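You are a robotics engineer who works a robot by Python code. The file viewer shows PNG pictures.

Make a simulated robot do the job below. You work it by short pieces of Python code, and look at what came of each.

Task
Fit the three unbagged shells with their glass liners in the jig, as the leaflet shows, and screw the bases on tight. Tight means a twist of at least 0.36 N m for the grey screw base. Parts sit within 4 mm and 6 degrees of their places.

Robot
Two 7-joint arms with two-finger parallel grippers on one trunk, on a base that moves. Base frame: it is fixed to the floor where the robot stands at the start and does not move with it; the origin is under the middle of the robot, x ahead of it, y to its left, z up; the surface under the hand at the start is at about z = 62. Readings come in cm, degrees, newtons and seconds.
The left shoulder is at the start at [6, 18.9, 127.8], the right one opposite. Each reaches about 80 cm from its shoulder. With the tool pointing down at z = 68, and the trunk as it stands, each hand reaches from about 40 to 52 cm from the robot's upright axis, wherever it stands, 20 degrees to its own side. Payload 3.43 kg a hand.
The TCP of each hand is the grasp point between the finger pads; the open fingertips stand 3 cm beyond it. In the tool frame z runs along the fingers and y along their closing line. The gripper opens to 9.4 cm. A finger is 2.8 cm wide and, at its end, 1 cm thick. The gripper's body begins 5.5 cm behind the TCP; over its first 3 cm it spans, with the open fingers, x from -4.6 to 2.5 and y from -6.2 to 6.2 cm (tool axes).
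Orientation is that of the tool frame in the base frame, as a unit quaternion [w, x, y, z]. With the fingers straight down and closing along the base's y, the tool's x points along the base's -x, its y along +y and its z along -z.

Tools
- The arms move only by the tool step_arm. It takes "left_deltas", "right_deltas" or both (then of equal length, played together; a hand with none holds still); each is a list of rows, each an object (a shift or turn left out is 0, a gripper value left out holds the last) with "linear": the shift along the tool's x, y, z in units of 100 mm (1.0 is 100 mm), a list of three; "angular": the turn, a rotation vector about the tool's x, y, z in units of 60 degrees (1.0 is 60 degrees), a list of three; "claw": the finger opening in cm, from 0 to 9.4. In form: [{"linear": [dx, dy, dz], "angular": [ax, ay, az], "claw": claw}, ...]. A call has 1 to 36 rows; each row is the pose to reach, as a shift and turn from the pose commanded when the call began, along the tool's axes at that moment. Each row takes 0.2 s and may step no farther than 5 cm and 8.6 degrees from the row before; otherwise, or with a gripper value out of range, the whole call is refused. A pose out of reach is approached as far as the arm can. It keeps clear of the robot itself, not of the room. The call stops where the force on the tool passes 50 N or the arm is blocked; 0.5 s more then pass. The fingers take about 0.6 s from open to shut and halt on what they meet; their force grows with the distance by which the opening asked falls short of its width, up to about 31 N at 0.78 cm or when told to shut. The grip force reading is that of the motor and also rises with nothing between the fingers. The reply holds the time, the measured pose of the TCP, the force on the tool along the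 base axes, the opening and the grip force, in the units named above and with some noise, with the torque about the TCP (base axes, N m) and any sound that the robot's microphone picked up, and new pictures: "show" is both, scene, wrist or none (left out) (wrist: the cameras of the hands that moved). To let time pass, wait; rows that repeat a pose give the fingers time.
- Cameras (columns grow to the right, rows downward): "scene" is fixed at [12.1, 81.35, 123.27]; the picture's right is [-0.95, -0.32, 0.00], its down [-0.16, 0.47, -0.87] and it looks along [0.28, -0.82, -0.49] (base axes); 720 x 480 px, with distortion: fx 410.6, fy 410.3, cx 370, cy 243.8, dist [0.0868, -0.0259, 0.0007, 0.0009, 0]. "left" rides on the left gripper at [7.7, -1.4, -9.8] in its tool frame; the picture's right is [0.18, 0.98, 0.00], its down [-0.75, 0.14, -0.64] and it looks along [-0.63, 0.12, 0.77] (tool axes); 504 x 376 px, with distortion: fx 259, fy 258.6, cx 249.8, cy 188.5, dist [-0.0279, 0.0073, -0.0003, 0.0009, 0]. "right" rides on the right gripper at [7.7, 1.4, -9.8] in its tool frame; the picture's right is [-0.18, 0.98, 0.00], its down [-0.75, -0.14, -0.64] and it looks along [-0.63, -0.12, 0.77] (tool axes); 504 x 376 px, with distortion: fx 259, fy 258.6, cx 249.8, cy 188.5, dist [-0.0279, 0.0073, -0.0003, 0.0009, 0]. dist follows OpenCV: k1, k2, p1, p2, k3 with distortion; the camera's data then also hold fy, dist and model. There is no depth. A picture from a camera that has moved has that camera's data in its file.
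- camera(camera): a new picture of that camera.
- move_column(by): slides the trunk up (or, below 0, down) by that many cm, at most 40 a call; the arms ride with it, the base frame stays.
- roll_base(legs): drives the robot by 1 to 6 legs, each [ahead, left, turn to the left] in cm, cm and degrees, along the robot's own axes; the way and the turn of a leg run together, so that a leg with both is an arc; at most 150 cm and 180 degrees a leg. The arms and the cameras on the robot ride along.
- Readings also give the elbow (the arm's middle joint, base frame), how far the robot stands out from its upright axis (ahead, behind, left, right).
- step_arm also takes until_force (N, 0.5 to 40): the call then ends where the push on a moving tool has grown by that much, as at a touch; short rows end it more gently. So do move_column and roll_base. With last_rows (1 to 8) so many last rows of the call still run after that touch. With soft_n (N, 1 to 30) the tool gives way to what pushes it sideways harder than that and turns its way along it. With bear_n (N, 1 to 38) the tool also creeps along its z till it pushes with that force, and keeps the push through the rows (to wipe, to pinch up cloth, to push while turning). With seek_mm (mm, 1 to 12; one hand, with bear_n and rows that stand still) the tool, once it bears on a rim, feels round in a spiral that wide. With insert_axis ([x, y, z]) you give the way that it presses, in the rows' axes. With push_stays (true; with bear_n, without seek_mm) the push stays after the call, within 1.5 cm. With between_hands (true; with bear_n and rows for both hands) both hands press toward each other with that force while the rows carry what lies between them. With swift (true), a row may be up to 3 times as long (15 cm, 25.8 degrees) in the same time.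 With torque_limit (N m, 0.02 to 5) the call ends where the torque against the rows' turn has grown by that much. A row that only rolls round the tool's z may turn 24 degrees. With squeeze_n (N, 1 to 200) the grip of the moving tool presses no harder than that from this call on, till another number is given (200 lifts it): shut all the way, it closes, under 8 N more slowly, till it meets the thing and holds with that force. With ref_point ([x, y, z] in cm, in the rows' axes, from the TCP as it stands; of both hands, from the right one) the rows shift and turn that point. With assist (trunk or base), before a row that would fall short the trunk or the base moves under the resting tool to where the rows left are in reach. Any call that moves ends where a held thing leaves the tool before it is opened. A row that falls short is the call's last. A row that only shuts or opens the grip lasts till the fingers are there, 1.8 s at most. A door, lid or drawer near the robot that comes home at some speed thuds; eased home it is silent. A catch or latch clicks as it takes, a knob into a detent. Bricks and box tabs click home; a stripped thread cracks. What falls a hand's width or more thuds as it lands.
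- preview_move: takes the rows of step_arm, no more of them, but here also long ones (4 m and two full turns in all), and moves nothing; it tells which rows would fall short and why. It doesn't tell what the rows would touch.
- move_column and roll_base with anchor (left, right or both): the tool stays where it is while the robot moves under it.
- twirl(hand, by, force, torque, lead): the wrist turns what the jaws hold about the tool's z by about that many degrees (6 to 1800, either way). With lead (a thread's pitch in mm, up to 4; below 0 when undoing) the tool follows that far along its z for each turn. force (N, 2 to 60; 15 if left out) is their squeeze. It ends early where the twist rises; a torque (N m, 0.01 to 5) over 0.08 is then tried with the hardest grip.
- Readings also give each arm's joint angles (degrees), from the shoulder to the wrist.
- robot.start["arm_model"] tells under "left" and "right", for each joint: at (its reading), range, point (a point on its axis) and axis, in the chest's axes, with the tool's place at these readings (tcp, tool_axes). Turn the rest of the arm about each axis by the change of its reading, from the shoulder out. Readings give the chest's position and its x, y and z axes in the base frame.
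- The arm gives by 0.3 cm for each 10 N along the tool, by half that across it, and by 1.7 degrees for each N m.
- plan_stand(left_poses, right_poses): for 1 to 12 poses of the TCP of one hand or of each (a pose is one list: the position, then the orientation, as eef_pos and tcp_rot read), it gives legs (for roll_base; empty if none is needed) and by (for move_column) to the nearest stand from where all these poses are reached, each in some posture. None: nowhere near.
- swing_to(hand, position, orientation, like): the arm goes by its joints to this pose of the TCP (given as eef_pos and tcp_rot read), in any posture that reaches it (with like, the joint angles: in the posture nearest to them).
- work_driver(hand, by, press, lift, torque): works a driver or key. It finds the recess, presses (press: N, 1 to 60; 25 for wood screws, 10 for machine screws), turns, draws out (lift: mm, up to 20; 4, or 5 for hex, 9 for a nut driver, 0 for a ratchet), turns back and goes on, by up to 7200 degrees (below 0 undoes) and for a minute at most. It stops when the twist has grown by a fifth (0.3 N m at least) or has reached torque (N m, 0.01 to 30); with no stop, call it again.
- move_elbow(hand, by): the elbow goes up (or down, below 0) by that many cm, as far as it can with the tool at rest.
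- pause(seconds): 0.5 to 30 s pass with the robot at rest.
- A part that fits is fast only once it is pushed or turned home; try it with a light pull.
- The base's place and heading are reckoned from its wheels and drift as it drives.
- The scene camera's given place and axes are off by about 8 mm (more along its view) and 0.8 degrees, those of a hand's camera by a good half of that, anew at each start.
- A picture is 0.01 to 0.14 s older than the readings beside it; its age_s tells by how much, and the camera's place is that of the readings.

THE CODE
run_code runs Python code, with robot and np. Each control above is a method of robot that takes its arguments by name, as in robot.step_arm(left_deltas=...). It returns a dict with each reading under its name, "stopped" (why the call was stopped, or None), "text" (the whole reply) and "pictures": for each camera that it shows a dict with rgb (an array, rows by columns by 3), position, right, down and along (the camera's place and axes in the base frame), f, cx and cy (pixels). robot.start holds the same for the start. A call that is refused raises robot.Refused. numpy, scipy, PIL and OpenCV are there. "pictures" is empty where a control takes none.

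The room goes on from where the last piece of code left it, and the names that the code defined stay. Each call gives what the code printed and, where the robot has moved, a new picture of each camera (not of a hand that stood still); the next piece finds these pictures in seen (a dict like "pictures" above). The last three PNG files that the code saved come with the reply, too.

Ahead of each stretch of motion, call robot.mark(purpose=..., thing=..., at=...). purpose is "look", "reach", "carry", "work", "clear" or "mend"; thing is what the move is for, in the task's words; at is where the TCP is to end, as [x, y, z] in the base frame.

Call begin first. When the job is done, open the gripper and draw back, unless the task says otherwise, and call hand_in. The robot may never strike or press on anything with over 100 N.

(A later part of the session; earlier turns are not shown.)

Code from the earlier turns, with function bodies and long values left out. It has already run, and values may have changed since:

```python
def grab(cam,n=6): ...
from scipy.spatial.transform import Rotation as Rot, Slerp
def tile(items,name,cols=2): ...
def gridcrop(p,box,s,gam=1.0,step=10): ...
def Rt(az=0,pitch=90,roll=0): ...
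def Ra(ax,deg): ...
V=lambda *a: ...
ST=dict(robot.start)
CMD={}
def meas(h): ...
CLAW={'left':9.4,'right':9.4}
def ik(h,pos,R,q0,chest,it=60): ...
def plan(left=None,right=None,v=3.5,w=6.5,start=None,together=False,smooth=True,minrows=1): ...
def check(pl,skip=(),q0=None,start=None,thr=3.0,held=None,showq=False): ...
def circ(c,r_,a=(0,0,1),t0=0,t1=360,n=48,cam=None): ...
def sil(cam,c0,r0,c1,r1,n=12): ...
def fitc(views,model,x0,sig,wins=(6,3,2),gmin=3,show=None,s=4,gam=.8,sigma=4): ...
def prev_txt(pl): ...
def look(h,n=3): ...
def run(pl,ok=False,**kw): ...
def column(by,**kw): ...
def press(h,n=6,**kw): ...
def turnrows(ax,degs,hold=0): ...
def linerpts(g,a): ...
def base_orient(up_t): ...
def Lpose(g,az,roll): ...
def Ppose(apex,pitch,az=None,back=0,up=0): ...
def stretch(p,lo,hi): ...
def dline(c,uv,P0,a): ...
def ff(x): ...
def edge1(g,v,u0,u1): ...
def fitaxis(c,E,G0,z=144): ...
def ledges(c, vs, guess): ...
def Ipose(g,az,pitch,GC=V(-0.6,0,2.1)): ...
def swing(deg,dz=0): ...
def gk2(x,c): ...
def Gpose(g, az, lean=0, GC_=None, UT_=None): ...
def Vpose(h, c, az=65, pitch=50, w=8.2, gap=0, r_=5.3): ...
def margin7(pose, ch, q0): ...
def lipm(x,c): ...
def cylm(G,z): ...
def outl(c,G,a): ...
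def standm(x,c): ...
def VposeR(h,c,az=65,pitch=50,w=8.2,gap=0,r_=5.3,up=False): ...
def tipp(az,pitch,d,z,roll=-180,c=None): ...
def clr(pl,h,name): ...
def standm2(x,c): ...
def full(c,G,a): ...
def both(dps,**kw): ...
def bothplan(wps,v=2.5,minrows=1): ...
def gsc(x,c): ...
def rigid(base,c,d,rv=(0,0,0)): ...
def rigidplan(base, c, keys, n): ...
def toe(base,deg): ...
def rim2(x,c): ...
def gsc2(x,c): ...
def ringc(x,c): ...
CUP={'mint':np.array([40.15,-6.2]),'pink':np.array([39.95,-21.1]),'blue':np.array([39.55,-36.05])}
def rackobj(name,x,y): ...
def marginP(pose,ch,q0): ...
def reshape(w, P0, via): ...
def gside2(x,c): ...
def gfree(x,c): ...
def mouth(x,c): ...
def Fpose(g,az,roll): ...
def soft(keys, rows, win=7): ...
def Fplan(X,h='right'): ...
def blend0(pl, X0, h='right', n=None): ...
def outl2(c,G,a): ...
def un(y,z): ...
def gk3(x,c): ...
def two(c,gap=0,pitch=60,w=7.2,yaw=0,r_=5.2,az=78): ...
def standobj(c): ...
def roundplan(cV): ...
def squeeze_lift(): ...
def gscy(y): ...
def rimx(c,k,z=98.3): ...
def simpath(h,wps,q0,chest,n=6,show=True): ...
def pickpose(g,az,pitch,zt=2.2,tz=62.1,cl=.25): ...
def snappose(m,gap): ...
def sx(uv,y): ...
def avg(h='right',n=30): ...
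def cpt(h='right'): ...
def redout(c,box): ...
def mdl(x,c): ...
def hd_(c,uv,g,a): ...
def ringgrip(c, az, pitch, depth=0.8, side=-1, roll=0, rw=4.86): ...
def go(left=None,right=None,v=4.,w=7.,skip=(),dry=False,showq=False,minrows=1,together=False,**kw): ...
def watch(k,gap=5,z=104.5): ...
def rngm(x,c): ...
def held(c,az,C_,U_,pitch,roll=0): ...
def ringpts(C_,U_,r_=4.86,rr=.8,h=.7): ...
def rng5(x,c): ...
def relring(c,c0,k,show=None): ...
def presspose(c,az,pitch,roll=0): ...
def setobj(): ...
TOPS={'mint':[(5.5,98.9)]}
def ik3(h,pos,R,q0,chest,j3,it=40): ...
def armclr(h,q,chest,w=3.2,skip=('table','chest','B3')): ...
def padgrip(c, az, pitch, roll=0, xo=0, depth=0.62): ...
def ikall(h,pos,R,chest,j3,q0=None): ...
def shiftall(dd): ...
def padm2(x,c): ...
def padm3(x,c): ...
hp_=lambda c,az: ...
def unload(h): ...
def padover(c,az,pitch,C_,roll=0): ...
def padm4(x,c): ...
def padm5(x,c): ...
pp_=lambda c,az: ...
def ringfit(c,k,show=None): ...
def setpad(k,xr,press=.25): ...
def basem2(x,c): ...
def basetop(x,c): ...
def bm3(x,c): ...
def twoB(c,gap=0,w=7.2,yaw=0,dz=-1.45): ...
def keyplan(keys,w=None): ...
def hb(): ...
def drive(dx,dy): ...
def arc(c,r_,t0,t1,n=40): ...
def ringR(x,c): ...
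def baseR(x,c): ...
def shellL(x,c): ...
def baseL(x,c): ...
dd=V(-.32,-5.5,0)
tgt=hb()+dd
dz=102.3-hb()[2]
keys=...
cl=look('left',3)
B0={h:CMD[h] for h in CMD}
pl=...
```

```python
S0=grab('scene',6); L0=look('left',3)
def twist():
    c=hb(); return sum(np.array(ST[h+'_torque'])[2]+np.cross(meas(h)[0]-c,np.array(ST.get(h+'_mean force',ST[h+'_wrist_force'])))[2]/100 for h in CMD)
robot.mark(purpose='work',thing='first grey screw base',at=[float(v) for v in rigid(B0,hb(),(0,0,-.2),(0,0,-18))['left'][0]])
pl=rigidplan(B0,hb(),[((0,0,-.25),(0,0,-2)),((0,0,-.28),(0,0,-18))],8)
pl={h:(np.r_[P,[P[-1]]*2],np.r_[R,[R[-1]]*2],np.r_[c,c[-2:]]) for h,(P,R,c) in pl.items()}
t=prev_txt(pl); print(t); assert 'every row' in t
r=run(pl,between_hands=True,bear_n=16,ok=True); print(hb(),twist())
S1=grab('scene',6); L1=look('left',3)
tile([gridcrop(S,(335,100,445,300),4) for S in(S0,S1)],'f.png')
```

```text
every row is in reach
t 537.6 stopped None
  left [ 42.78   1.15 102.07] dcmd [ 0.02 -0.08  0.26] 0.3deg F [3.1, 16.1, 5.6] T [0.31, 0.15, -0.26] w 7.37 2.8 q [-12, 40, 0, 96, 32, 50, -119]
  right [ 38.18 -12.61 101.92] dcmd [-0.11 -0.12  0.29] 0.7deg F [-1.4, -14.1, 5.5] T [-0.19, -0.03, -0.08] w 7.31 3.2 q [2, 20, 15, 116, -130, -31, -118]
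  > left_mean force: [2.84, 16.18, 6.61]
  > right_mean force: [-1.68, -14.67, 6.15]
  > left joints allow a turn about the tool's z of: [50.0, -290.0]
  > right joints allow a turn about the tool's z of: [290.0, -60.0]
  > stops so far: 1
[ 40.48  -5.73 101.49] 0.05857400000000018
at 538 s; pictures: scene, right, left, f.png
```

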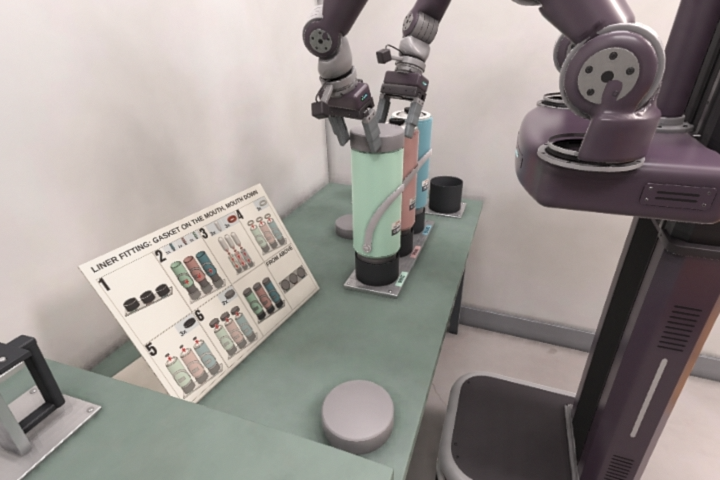

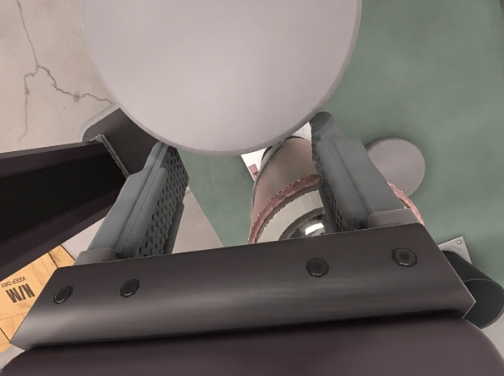

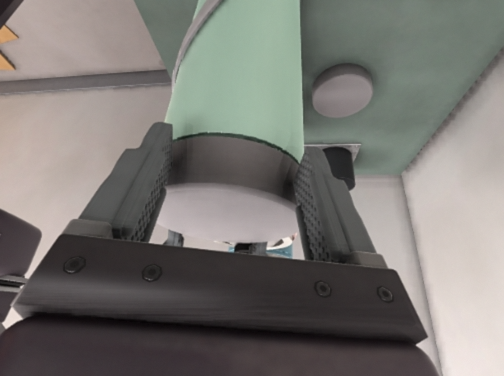

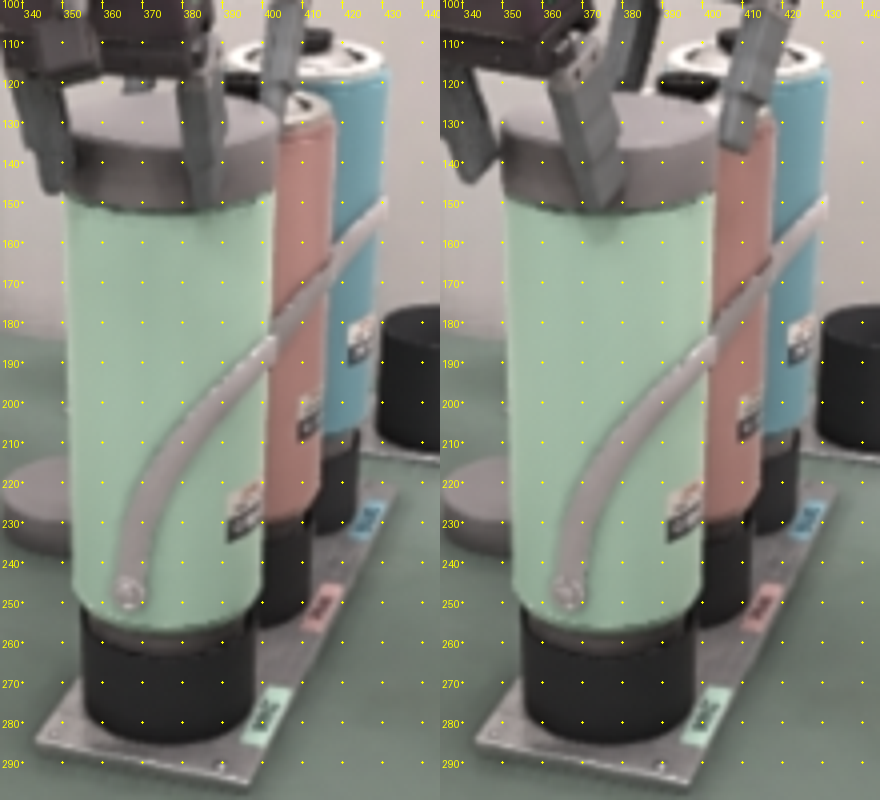

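```python
cB=hb().copy(); print(cB); chest=np.array(ST['chest position']); q0=np.array(ST['left_joint angles'],float)
for dzc in (0,4,6,8,10,14):
    for zt in (104.5,106.5):
        q,ep,er=ik('left',V(cB[0],cB[1],zt),Rt(-108,90,0),q0,chest+V(0,0,dzc),60); print(dzc,zt,q.round(0),round(ep,2),round(er,2))
```

```text
[ 40.48  -5.73 101.49]
0 104.5 [-32.  40.  -4.  93.  -0.  51. -76.] 0.0 0.0
0 106.5 [-32.  39.  -5.  92.  -0.  54. -76.] 0.0 0.01
4 104.5 [-32.  44.  -2.  93.  -0.  45. -76.] 0.0 0.0
4 106.5 [-32.  42.  -3.  93.  -0.  48. -76.] 0.0 0.0
6 104.5 [-32.  45.  -1.  93.  -0.  42. -76.] 0.0 0.0
6 106.5 [-32.  44.  -2.  93.  -0.  45. -76.] 0.0 0.0
8 104.5 [-32.  47.  -0.  93.  -0.  40. -76.] 0.0 0.0
8 106.5 [-32.  45.  -1.  93.  -0.  42. -76.] 0.0 0.0
10 104.5 [-32.  49.   1.  93.  -0.  37. -76.] 0.0 0.0
10 106.5 [-32.  47.  -0.  93.  -0.  40. -76.] 0.0 0.0
14 104.5 [-32.  54.   2.  91.  -0.  33. -76.] 0.0 0.0
14 106.5 [-32.  52.   1.  92.  -0.  35. -76.] 0.0 0.0
at 538 s; pictures: none, as the robot has not moved
```

```python
def release2(c,yaw):
    # open the fingers, part the hands a little
    B0={h:CMD[h] for h in CMD}; u=Ra('z',yaw)@V(0,1,0)
    keys=[{h:(B0[h][0]+s*u*g+V(0,0,z),B0[h][1],w) for h,s in(('left',1),('right',-1))} for g,z,w in((.1,.25,8.4),(.3,.3,8.4),(.7,.35,8.4),(1.1,.6,8.4),(1.3,1.2,8.4))]
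    return run(keyplan(keys))
robot.mark(purpose='clear',thing='first grey screw base',at=[43.2,2.4,109.0])
r=release2(cB,-18)
column(6)
```

```text
t 539.2 stopped None
  left [ 43.08   1.79 102.88] dcmd [-0.1  -0.6  -0.39] 0.7deg F [0.5, -0.3, -0.3] T [0.03, 0.0, -0.04] w 8.36 0.1 q [-10, 40, 0, 96, 32, 52, -119]
  right [ 37.83 -13.43 102.81] dcmd [ 0.05  0.42 -0.31] 0.5deg F [0.5, 1.0, -0.4] T [-0.04, 0.02, -0.01] w 8.39 0.0 q [3, 19, 14, 117, -132, -33, -117]
  > left joints allow a turn about the tool's z of: [50.0, -290.0]
  > right joints allow a turn about the tool's z of: [290.0, -60.0]
  > stops so far: 1
t 540.5 stopped None
  left [ 43.2    2.05 108.83] dcmd [0. 0. 0.] 0.0deg F [0.7, -0.8, 0.1] T [-0.01, 0.01, 0.01] w 8.36 0.1 q [-10, 39, 1, 96, 32, 52, -119]
  right [ 38.02 -13.27 108.72] dcmd [0. 0. 0.] 0.0deg F [0.6, 1.3, -0.2] T [-0.01, -0.03, -0.02] w 8.39 0.0 q [3, 19, 12, 118, -132, -33, -117]
  > stops so far: 1
at 540 s; pictures: scene, right, left
```

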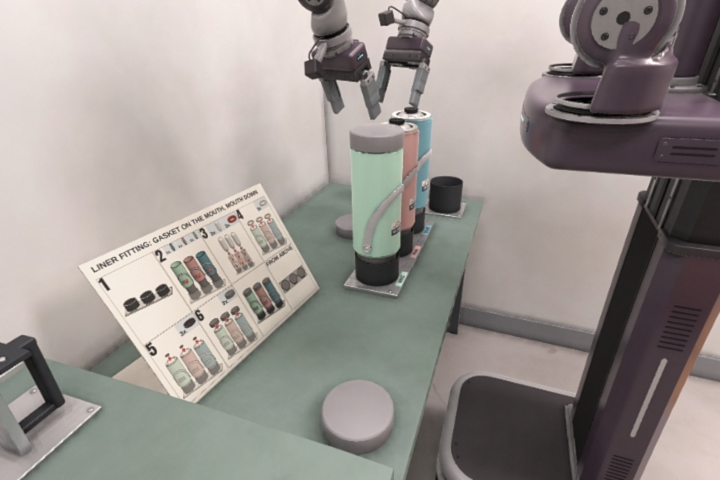

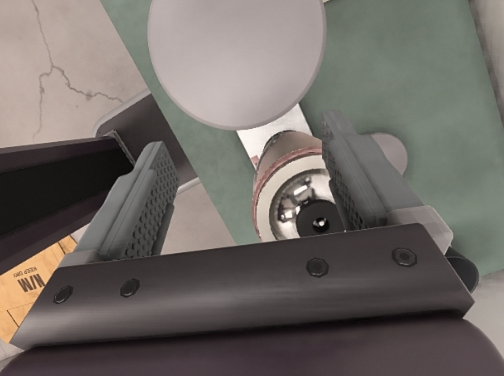

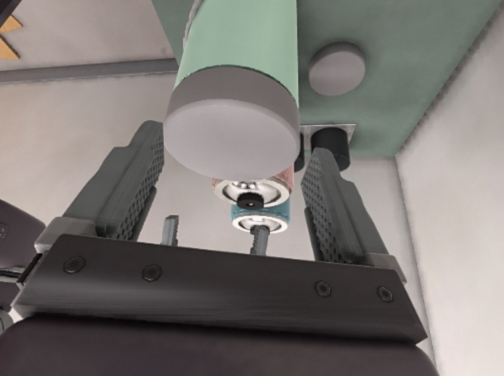

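```python
cl=look('left',3); cr=look('right',3)
def bm4(x,c):
    if c['position'][1]>x[1]+8: return [circ(V(x[0],x[1],x[2]),5.79,cam=c,t0=110,t1=250,n=30)]+sil(c,V(x[0],x[1],x[2]-3.2),6.04,V(x[0],x[1],x[2]-.5),6.04,6)
    return [arc(V(x[0],x[1],x[2]-.25),6.04,-210,20,60)]
x=fitc([cr,cl],bm4,cB,np.array([.4,.4,.2]),wins=(5,3,1.5),show='f.png')
print(x, fitc([cr],bm4,cB,np.array([.4,.4,.02]),wins=(5,3,1.5)), fitc([cl],bm4,cB,np.array([.4,.4,.02]),wins=(5,3,1.5)))
```

```text
fit [ 40.68  -5.51 101.47] n 90 med 0.05 px
fit [ 40.68  -5.51 101.49] n 52 med 0.01 px
fit [ 40.69  -5.45 101.48] n 38 med 0.09 px
[ 40.68  -5.51 101.47] [ 40.68  -5.51 101.49] [ 40.69  -5.45 101.48]
at 540 s; pictures: f.png
```

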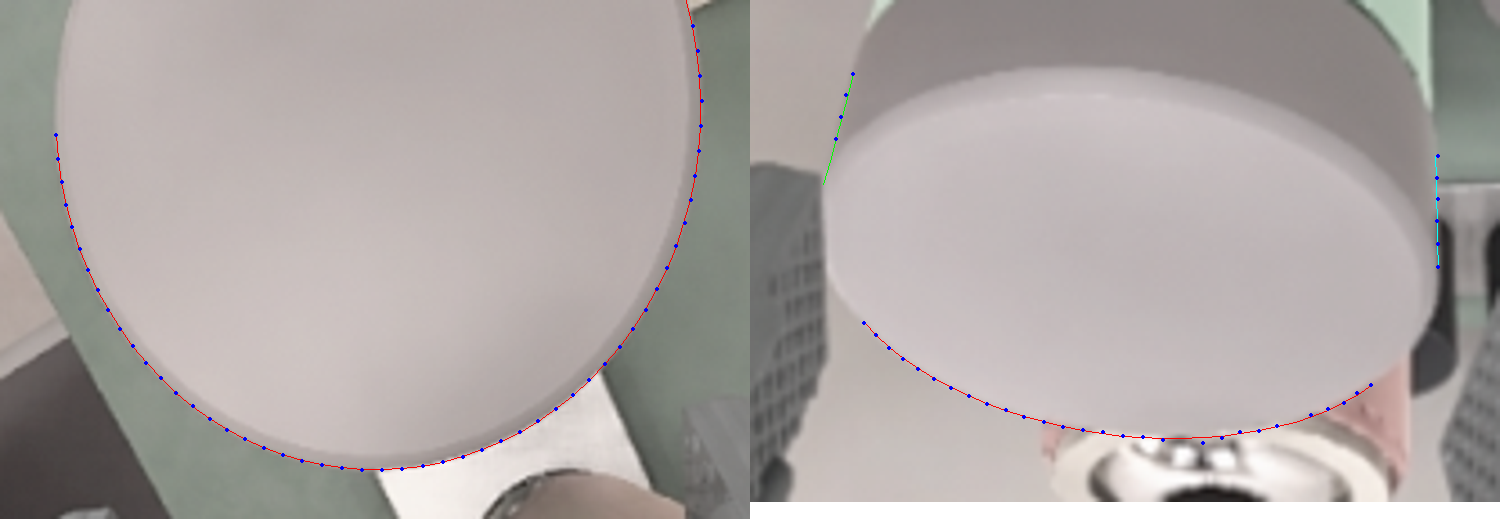

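```python
cB=V(40.68,-5.49,101.48); TOPS['mint']=[(6.05,101.5)]; CUP['mint']=cB[:2].copy(); setobj()
robot.mark(purpose='reach',thing='first grey screw base',at=[40.68,-5.49,104.5])
pl=plan(left=[(V(42,-1,108),Rt(-108,78,-18),8.4),(cB+V(0,0,3+1.0),Rt(-108,90,-45),8.4)],right=[(V(36,-25,109),Rt(90,65,-180),8.4)],v=3.5,w=8)
q=check(pl,showq=3); print(prev_txt(pl))
def rollplan(h,deg,step=22.,dz=0,tail=0):
    p,R=CMD[h]; n=int(np.ceil(abs(deg)/step))+1
    u=np.arange(1,n+1)/n; e=1/n; s=np.where(u<=e,u*u/(2*e),np.where(u>=1-e,1-e-(1-u)**2/(2*e),u-e/2))/(1-e); s=np.r_[s,np.ones(tail)]
    return {h:(np.array([p+V(0,0,dz)*t for t in s]),np.array([R@Ra('z',deg*t) for t in s]),np.full(len(s),CLAW[h]))}
```

```text
left 0 [ 43.   2. 109.] [ -12.   40.    0.   96.   30.   51. -114.] 0.0 0.0
right 0 [ 38. -14. 109.] [   5.   20.   12.  117. -133.  -34. -118.] 0.0 0.0
left 3 [ 42.  -2. 108.] [-22.  40.  -1.  97.  14.  45. -75.] 0.0 0.0
right 3 [ 37. -19. 109.] [  14.   21.   12.  115. -140.  -42. -127.] 0.0 0.0
left 6 [ 41.  -5. 106.] [-31.  44.  -2.  94.   1.  44. -36.] 0.0 0.0
right 6 [ 36. -24. 109.] [  22.   24.   10.  111. -148.  -49. -135.] 0.0 0.0
left 7 [ 41.  -5. 105.] [-32.  44.  -2.  94.  -0.  44. -31.] 0.0 0.0
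right 7 [ 36. -25. 109.] [  23.   25.   10.  110. -149.  -50. -136.] 0.0 0.0
rows 8 ikerr {'left': [0.0, 0.0], 'right': [0.0, 0.0]} near {('left', 'hand', 'mintJ'): (1.0, 7)}
every row is in reach
at 540 s; pictures: scene
```

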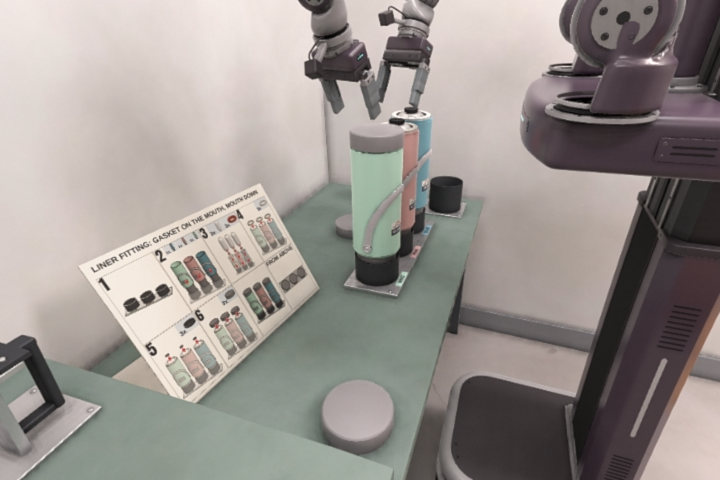

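```python
r=run(pl)
deg=-(163-ST['left_joint angles'][6]); pl2=rollplan('left',deg); check(pl2); t=prev_txt(pl2); print(deg,t); assert 'every row' in t
r=run(pl2)
cl=look('left',3)
```

```text
t 542.6 stopped None
  left [ 40.56  -5.66 105.5 ] dcmd [-0.12 -0.17  0.02] 0.1deg F [0.3, 0.0, -0.2] T [-0.02, 0.0, 0.01] w 8.36 0.0 q [-32, 42, 0, 94, 0, 44, -31]
  right [ 36.04 -25.   108.96] dcmd [ 0.04  0.   -0.04] 0.1deg F [0.5, 0.2, 0.2] T [0.05, 0.01, 0.01] w 8.39 0.2 q [22, 24, 11, 110, -149, -49, -136]
  > left joints allow a turn about the tool's z of: [140.0, -200.0]
  > right joints allow a turn about the tool's z of: [300.0, -30.0]
  > stops so far: 1
rows 10 ikerr {'left': [0.0, 0.0]} near {('left', 'hand', 'mintJ'): (1.0, 9)}
-194.4 every row is in reach
t 545.0 stopped None
  left [ 40.53  -5.74 105.49] dcmd [-0.03 -0.08 -0.01] 0.5deg F [-0.5, 0.9, -0.2] T [-0.01, 0.01, 0.03] w 8.36 0.1 q [-32, 41, 4, 91, 0, 44, 163]
  right [ 36.06 -25.04 108.94] dcmd [ 0.02 -0.04 -0.02] 0.2deg F [0.7, -0.5, -0.9] T [0.0, 0.03, 0.01] w 8.39 0.0 q [22, 24, 11, 110, -149, -49, -135]
  > left joints allow a turn about the tool's z of: [330.0, -10.0]
  > stops so far: 1
at 545 s; pictures: scene, right, left
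```

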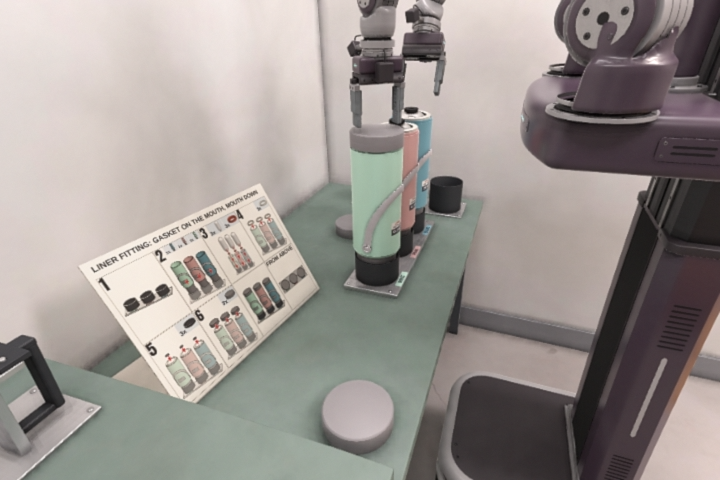

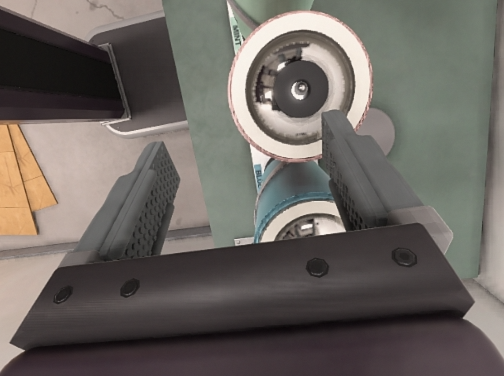

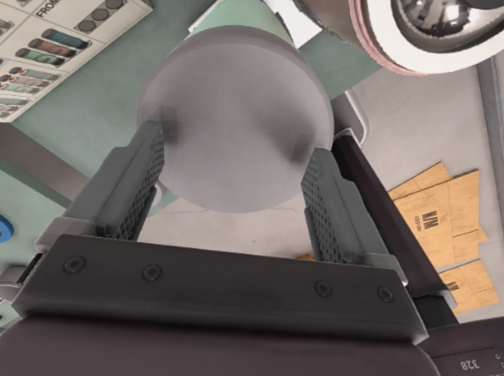

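```python
def bm5(x,c): return [circ(V(x[0],x[1],x[2]),5.82,cam=c,t0=140,t1=220,n=20),circ(V(x[0],x[1],x[2]-.25),6.04,cam=c,t0=60,t1=88,n=10),circ(V(x[0],x[1],x[2]-.25),6.04,cam=c,t0=-88,t1=-60,n=10),circ(V(x[0],x[1],x[2]-3.4),6.04,cam=c,t0=-35,t1=35,n=20)]
x=fitc([cl],bm5,cB,np.array([.4,.4,.1]),wins=(5,3,1.5),show='f.png'); print(x-meas('left')[0])
```

```text
fit [ 40.57  -5.56 101.35] n 55 med 0.08 px
[ 0.04  0.18 -4.14]
at 545 s; pictures: f.png
```

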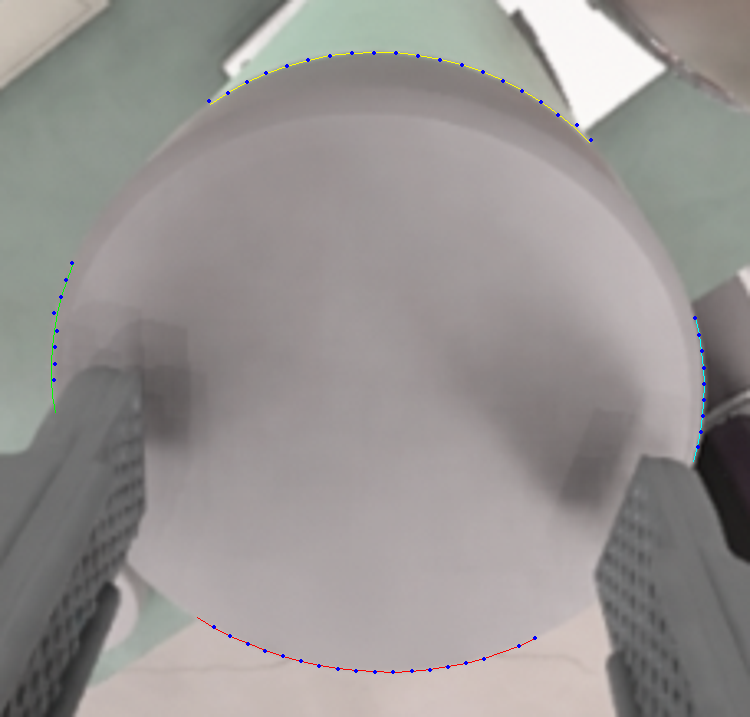

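```python
robot.mark(purpose='work',thing='first grey screw base',at=[40.6,-5.55,104.2])
p,R=CMD['left']; R=Rot.from_rotvec(np.cross(R[:,2],V(0,0,-1))).as_matrix()@R
P_=np.array([p+V(.07,.18,0)*min(1,k/2)+V(0,0,-z) for k,z in enumerate((.3,.7,1.0,1.2,1.4,1.55),1)])
r=run({'left':(P_,np.array([R]*6),np.full(6,8.4))})
S0=grab('scene',4)
```

```text
t 546.2 stopped None
  left [ 40.61  -5.49 104.54] dcmd [0.01 0.07 0.6 ] 0.3deg F [-1.3, 1.7, 13.8] T [0.15, 0.09, 0.01] w 8.35 0.3 q [-31, 42, 5, 91, 0, 43, 163]
  right [ 35.99 -25.01 108.97] dcmd [-0.05 -0.01  0.01] 0.2deg F [-0.5, -0.1, 0.1] T [-0.01, -0.01, 0.0] w 8.39 0.1 q [22, 24, 11, 110, -149, -49, -135]
  > left joints allow a turn about the tool's z of: [330.0, -10.0]
  > stops so far: 1
at 546 s; pictures: scene, left
```

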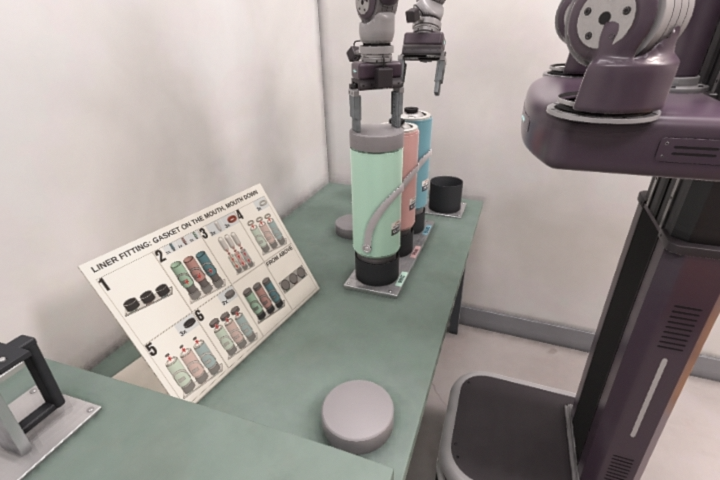

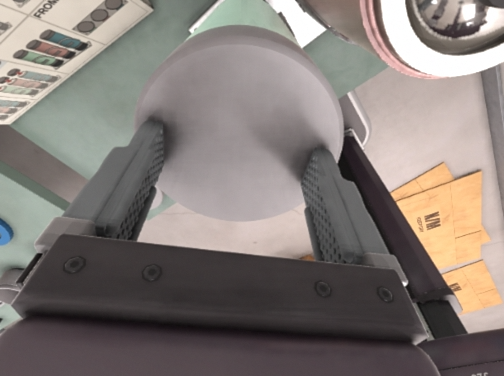

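```python
def pivot(S,box=(355,238,378,260)):
    return S['rgb'][box[1]:box[3],box[0]:box[2]].astype(np.float32).mean(2)
def shellcmp(Sa,Sb,box=(335,100,445,300),s=4,name='f.png'): tile([gridcrop(S,box,s) for S in(Sa,Sb)],name)
def turn(deg,step=15,bear=22,lim=.18,tail=0):
    j0=ST['left_joint angles'][6]; z0=meas('left')[0][2]
    r=run(rollplan('left',deg,step,tail=tail),ok=True,bear_n=bear,torque_limit=lim)
    print('turned %.1f dz %.2f Tz %s'%(j0-ST['left_joint angles'][6],meas('left')[0][2]-z0,ST['left_torque'][2])); return r
r=turn(120)
S1=grab('scene',4); shellcmp(S0,S1)
```

```text
t 548.4 stopped None
  left [ 40.67  -5.72 104.4 ] dcmd [ 0.06 -0.23 -0.14] 0.2deg F [-0.4, -1.1, 20.2] T [0.09, 0.17, 0.04] w 8.39 0.4 q [-31, 41, 7, 90, 0, 43, 43]
  right [ 35.83 -25.07 109.05] dcmd [-0.21 -0.07  0.09] 0.2deg F [0.6, 0.5, 0.0] T [0.06, 0.01, -0.01] w 8.39 0.0 q [22, 24, 11, 110, -149, -49, -135]
  > left joints allow a turn about the tool's z of: [210.0, -130.0]
  > stops so far: 1
turned 119.9 dz -0.14 Tz 0.04
at 548 s; pictures: scene, left, f.png
```

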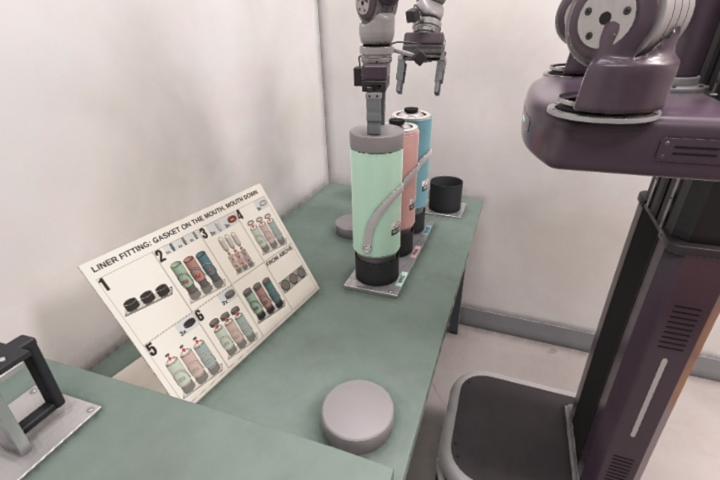

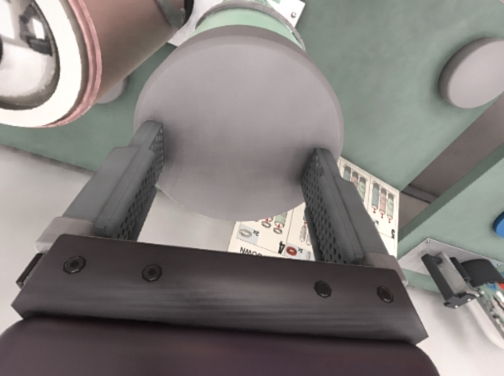

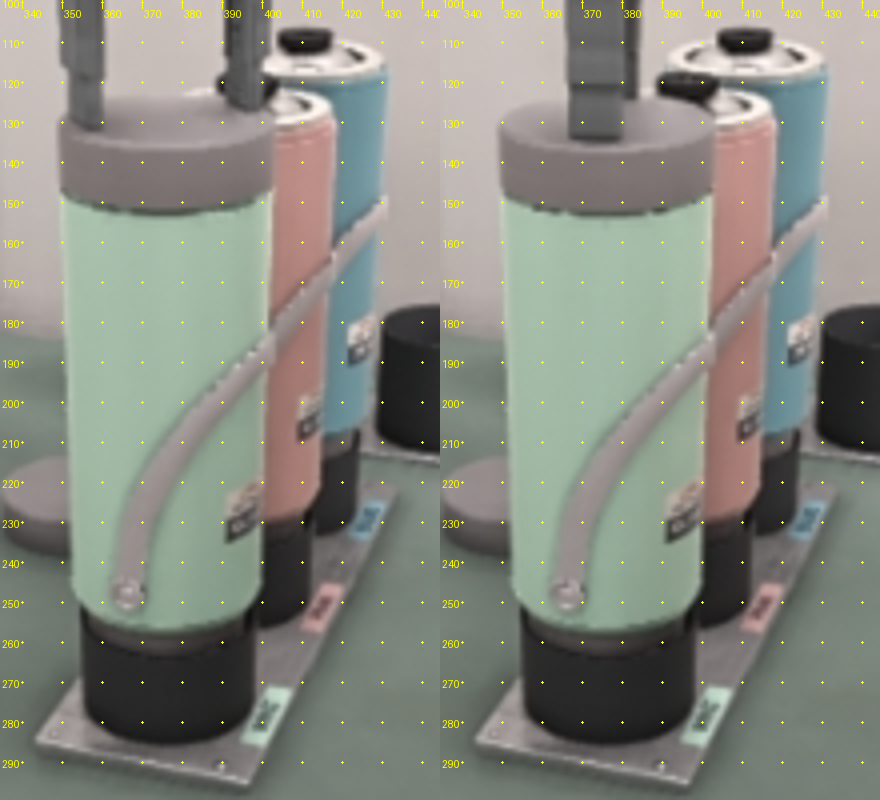

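```python
r=turn(205)
S2=grab('scene',4); shellcmp(S0,S2)
```

```text
t 551.8 stopped None
  left [ 40.57  -5.5  104.28] dcmd [-0.1   0.22 -0.12] 0.3deg F [-2.6, 2.1, 21.8] T [0.12, 0.18, 0.06] w 8.39 0.7 q [-31, 40, 10, 87, 0, 43, -162]
  right [ 35.83 -25.03 109.1 ] dcmd [-0.21 -0.03  0.14] 0.2deg F [-0.5, -0.1, 0.6] T [-0.02, 0.01, 0.02] w 8.39 0.2 q [22, 24, 11, 110, -149, -49, -135]
  > left joints allow a turn about the tool's z of: [10.0, -330.0]
  > stops so far: 1
turned 205.1 dz -0.12 Tz 0.06
at 552 s; pictures: scene, left, f.png
```

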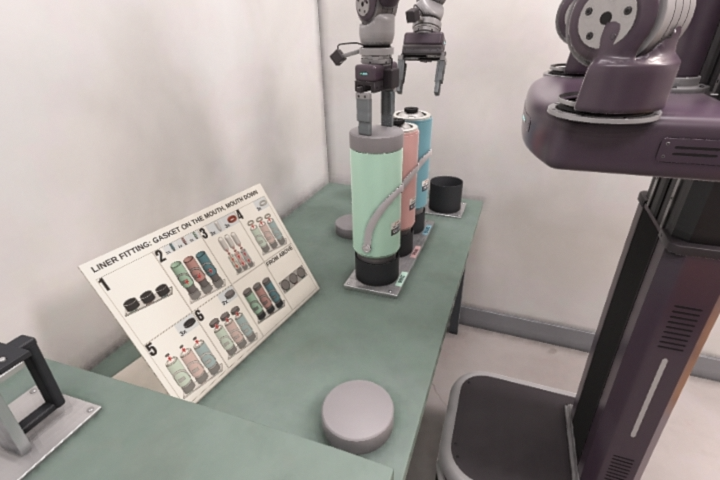

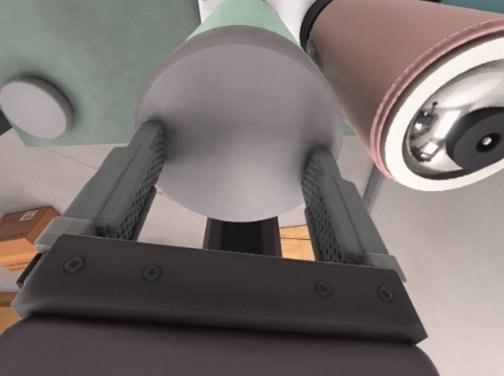

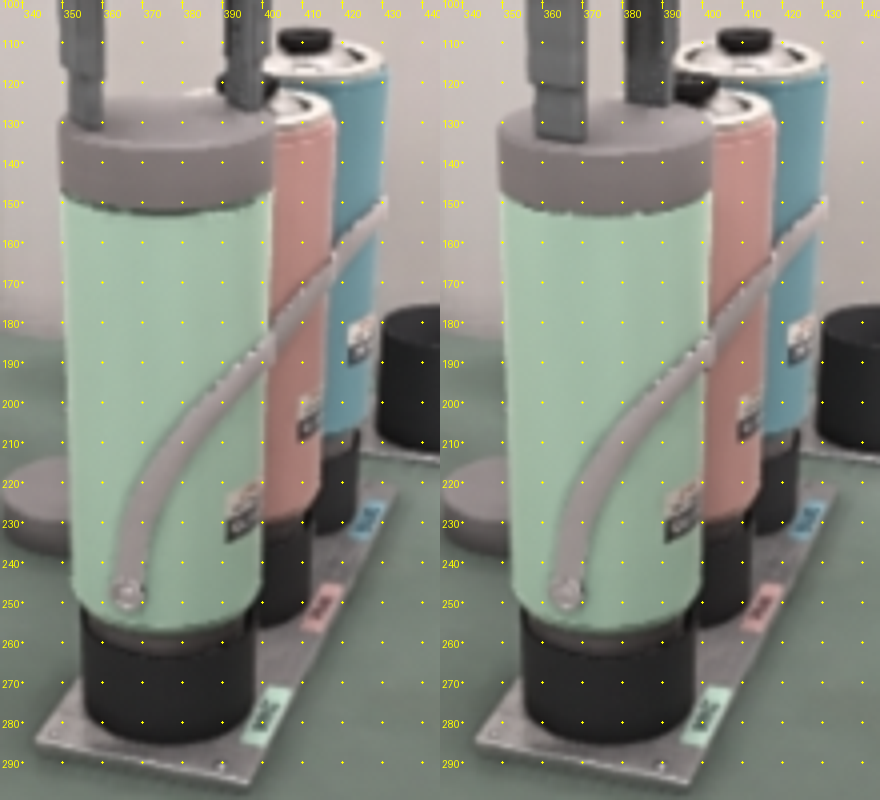

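```python
def rewind(deg,lift=1.7,back=1.25,dxy=(0,0)):
    p,R=CMD['left']; rp=rollplan('left',-deg,23)['left']; up=V(dxy[0],dxy[1],lift)
    P_=[p+up*.45,p+up*.85,p+up]+[p+up]*len(rp[0])+[p+up-V(0,0,back*t) for t in(.4,.75,1)]
    R_=[R]*3+list(rp[1])+[rp[1][-1]]*3
    return run({'left':(np.array(P_),np.array(R_),np.full(len(P_),CLAW['left']))},ok=True)
r=rewind(240)
```

```text
t 555.7 stopped None
  left [ 40.68  -5.32 104.35] dcmd [ 0.11  0.18 -0.38] 0.6deg F [0.4, -0.2, 10.5] T [-0.12, 0.1, 0.06] w 8.35 0.0 q [-31, 38, 13, 86, 0, 43, 78]
  right [ 35.97 -25.07 109.02] dcmd [-0.07 -0.07  0.06] 0.2deg F [-1.0, 0.5, -0.3] T [0.01, 0.01, 0.0] w 8.39 0.1 q [22, 24, 11, 110, -149, -49, -135]
  > left joints allow a turn about the tool's z of: [250.0, -90.0]
  > stops so far: 1
at 556 s; pictures: scene, left
```

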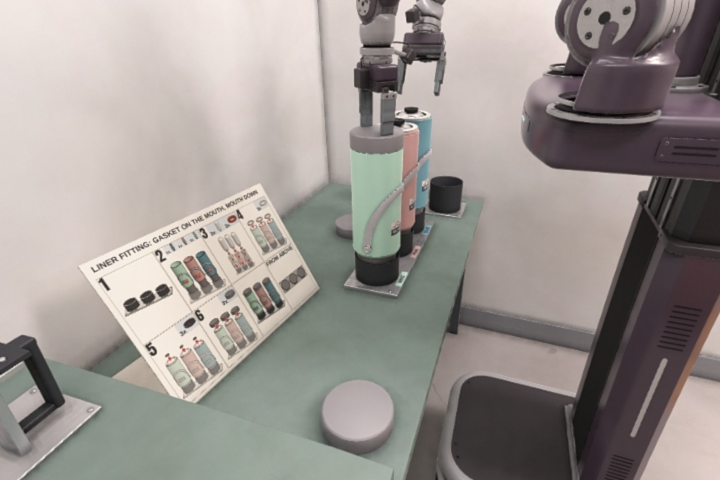

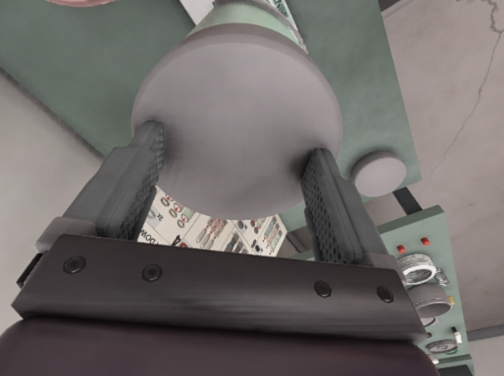

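```python
r=turn(236,step=8,bear=22,lim=.15)
S3=grab('scene',4); shellcmp(S0,S3)
```

```text
t 562.0 stopped stopped in row 29 (left hand): the torque grew by the amount asked; the commanded pose is now the measured one
  left [ 40.76  -5.53 104.19] dcmd [ 0.08 -0.21 -0.16] 22.2deg F [-0.9, 0.1, 1.1] T [0.01, -0.01, 0.06] w 8.36 0.0 q [-31, 37, 15, 84, 0, 43, -136]
  right [ 36.14 -25.03 108.89] dcmd [ 0.1  -0.03 -0.07] 0.2deg F [0.0, 0.4, 0.2] T [0.02, -0.01, 0.01] w 8.39 0.0 q [22, 24, 11, 110, -149, -49, -135]
  > left joints allow a turn about the tool's z of: [30.0, -300.0]
  > stops so far: 1
  > stopped in row 29 (left hand): the torque grew by the amount asked; the commanded pose is now the measured one
turned 214.4 dz -0.16 Tz 0.06
at 562 s; pictures: scene, left, f.png
```

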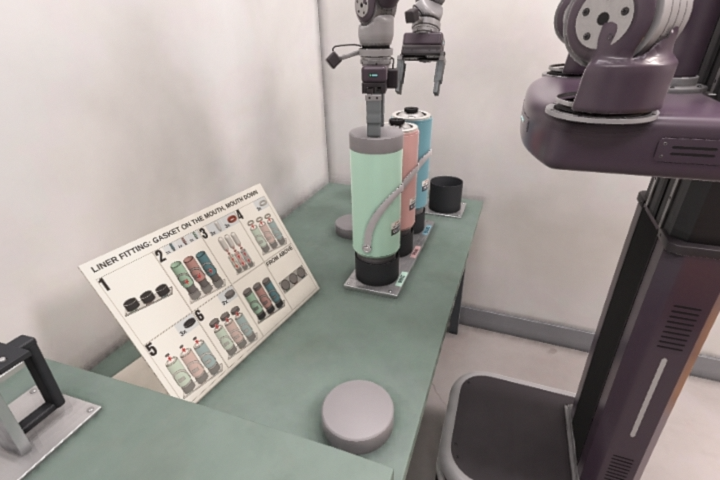

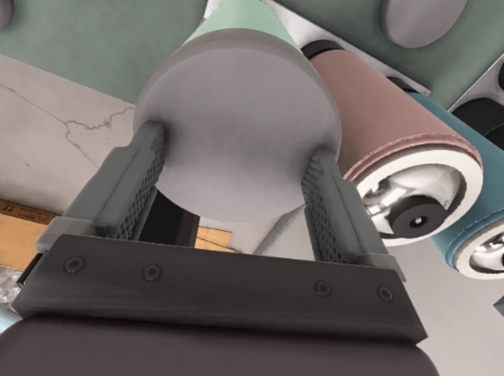

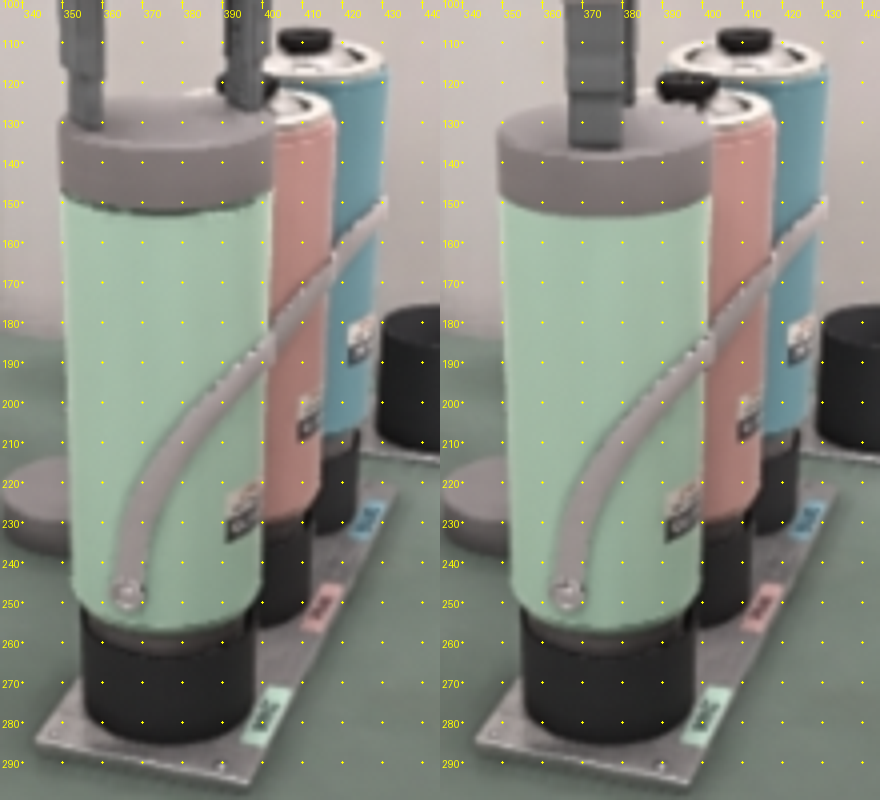

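```python
def snug(deg,bear=28,pre=0,step=3,lim=.7):
    p,R=CMD['left']; j0=ST['left_joint angles'][6]; n=int(np.ceil(deg/step))
    P_=[p-V(0,0,z) for z in((.35,.7,1.0,1.0) if pre else ())]; R_=[R]*len(P_); pe=P_[-1] if P_ else p
    P_+=[pe]*(n+2); R_+=[R@Ra('z',deg*min(1,k/n)) for k in range(1,n+3)]
    r=run({'left':(np.array(P_),np.array(R_),np.full(len(P_),CLAW['left']))},ok=True,bear_n=bear,torque_limit=lim)
    T=[robot.camera(camera='left').get('left_torque',[0,0,np.nan])[2] for i in range(4)]
    print('turned %.1f Tz %s'%(j0-ST['left_joint angles'][6],ST['left_torque'][2]),T); return r
r=snug(9,pre=1)
S4=grab('scene',4); shellcmp(S0,S4)
```

```text
t 564.0 stopped None
  left [ 40.75  -5.48 104.02] dcmd [-0.01  0.05  0.83] 0.2deg F [-0.8, 0.5, 26.7] T [0.14, 0.24, 0.16] w 8.36 0.1 q [-31, 38, 15, 84, 0, 44, -145]
  right [ 35.86 -25.1  109.22] dcmd [-0.18 -0.1   0.26] 0.2deg F [-0.1, 0.5, 0.2] T [0.01, -0.01, 0.0] w 8.39 0.2 q [22, 24, 11, 110, -149, -49, -135]
  > left_mean force: [-0.6, 1.19, 26.84]
  > right_mean force: [0.07, -0.38, 0.3]
  > left joints allow a turn about the tool's z of: [20.0, -310.0]
  > stops so far: 1
turned 8.8 Tz 0.16 [nan, nan, nan, nan]
at 564 s; pictures: scene, left, f.png
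```

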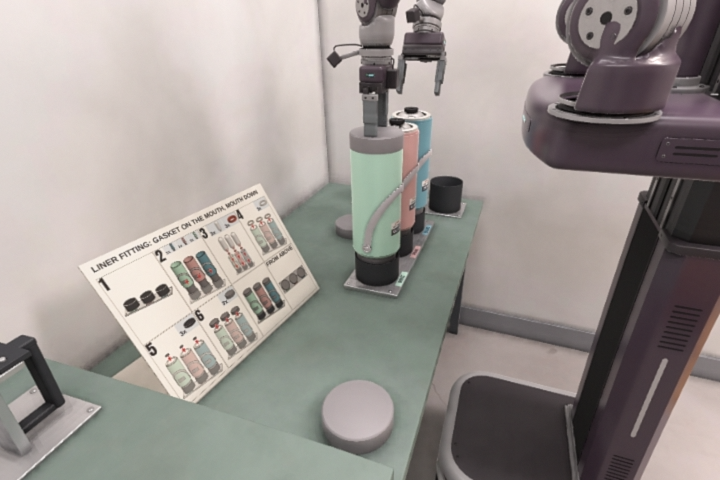

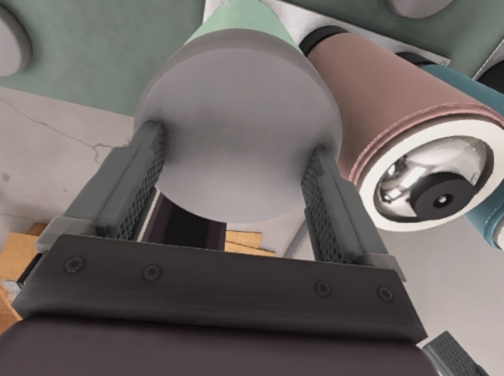

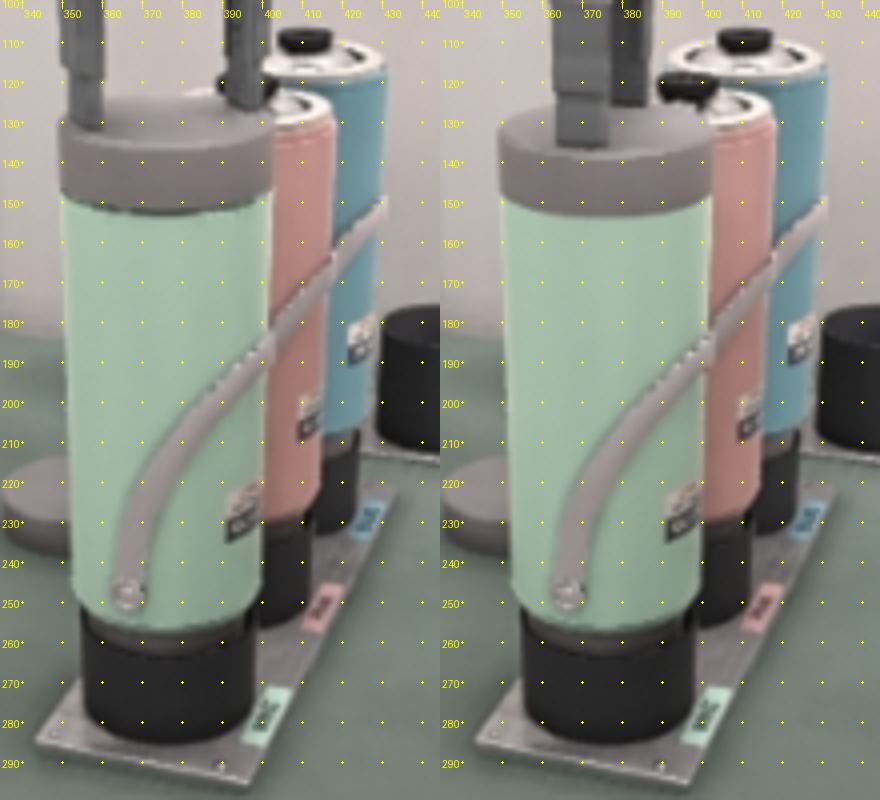

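```python
def snug(deg,bear=28,pre=0,step=3,lim=.7):
    p,R=CMD['left']; j0=ST['left_joint angles'][6]; n=int(np.ceil(deg/step))
    P_=[p-V(0,0,z) for z in((.35,.7,1.0,1.0) if pre else ())]; R_=[R]*len(P_); pe=P_[-1] if P_ else p
    P_+=[pe]*(n+1); R_+=[R@Ra('z',deg*min(1,k/n)) for k in range(1,n+2)]
    r=run({'left':(np.array(P_),np.array(R_),np.full(len(P_),CLAW['left']))},ok=True,bear_n=bear,torque_limit=lim)
    print('turned %.1f Tz %s'%(j0-ST['left_joint angles'][6],ST['left_torque'][2])); return r
r=snug(20,step=4,lim=.45)
S4=grab('scene',4); shellcmp(S0,S4)
```

```text
t 566.7 stopped None
  left [ 40.76  -5.52 104.01] dcmd [ 0.01 -0.04 -0.01] 0.5deg F [0.1, 1.2, 27.1] T [0.18, 0.27, 0.21] w 8.36 0.0 q [-31, 37, 15, 84, 0, 44, -164]
  right [ 35.85 -25.09 109.22] dcmd [-0.19 -0.09  0.26] 0.2deg F [-0.1, 0.3, 0.3] T [-0.02, 0.04, 0.0] w 8.39 0.1 q [22, 24, 11, 110, -149, -49, -135]
  > left joints allow a turn about the tool's z of: [0.0, -330.0]
  > stops so far: 1
turned 19.6 Tz 0.21
at 567 s; pictures: scene, left, f.png
```

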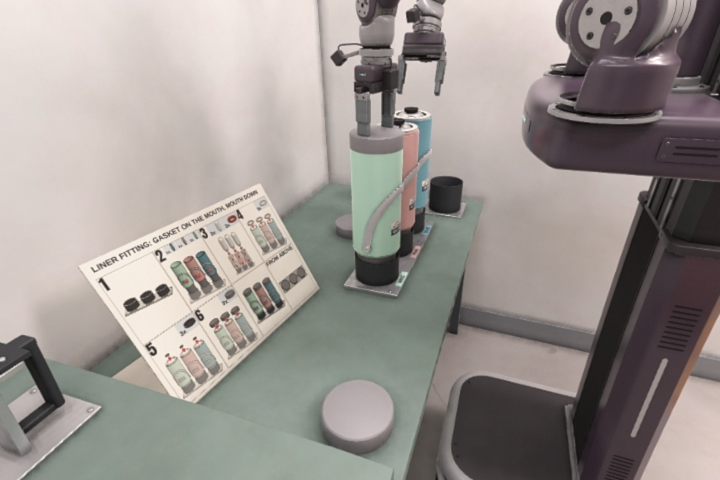

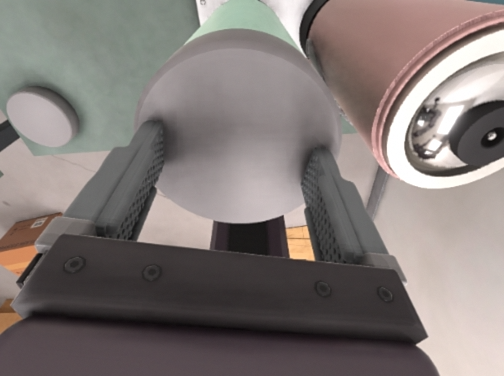

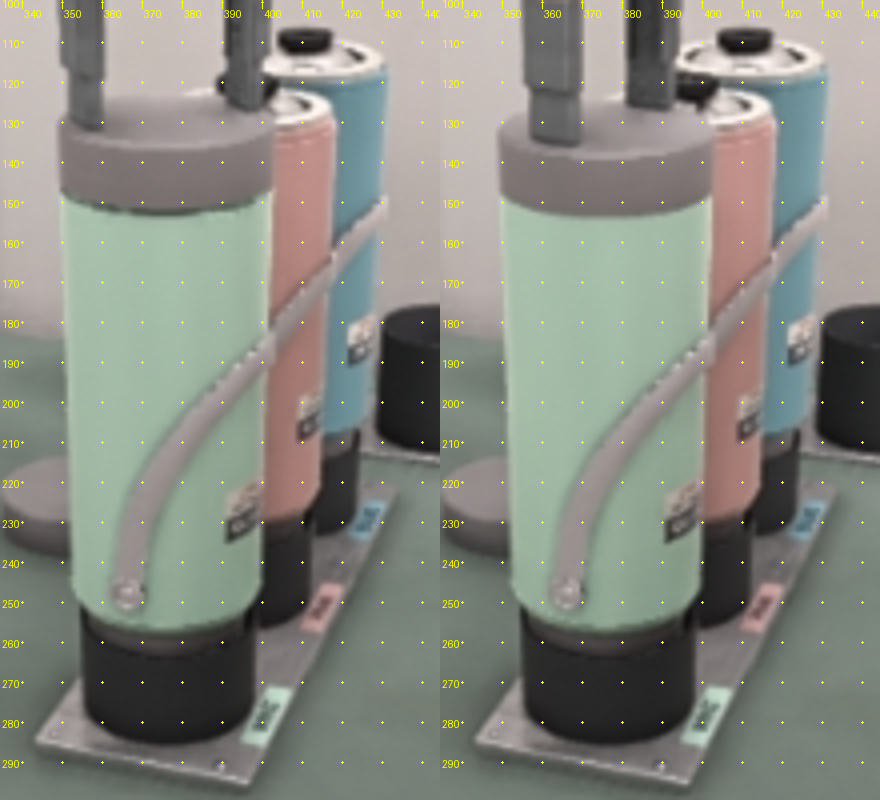

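```python
r=rewind(150,lift=1.9,back=1.75)
r=snug(50,step=7,lim=.5)
S4=grab('scene',4); shellcmp(S0,S4)
```

```text
t 569.8 stopped None
  left [ 40.8   -5.51 104.01] dcmd [ 0.04  0.01 -0.15] 0.6deg F [-2.8, 0.9, 21.3] T [0.14, 0.14, -0.1] w 8.36 0.1 q [-31, 37, 16, 83, 0, 44, -15]
  right [ 35.85 -25.11 109.2 ] dcmd [-0.19 -0.11  0.24] 0.2deg F [0.6, 0.3, 0.3] T [0.0, -0.01, 0.01] w 8.39 0.1 q [22, 24, 11, 110, -149, -49, -135]
  > left joints allow a turn about the tool's z of: [150.0, -180.0]
  > stops so far: 1
t 570.8 stopped stopped in row 3 (left hand): the torque grew by the amount asked; the commanded pose is now the measured one
  left [ 41.03  -5.54 104.03] dcmd [ 0.23 -0.03  0.02] 44.4deg F [-1.1, -0.1, 3.1] T [0.04, -0.03, 0.07] w 8.36 0.0 q [-31, 37, 16, 83, 0, 44, -21]
  right [ 36.19 -25.08 108.94] dcmd [ 0.15 -0.08 -0.02] 0.2deg F [0.0, -0.6, -0.1] T [0.01, -0.02, 0.01] w 8.39 0.0 q [22, 24, 11, 110, -149, -49, -135]
  > left joints allow a turn about the tool's z of: [150.0, -190.0]
  > stops so far: 1
  > stopped in row 3 (left hand): the torque grew by the amount asked; the commanded pose is now the measured one
turned 5.6 Tz 0.07
at 571 s; pictures: scene, left, f.png
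```

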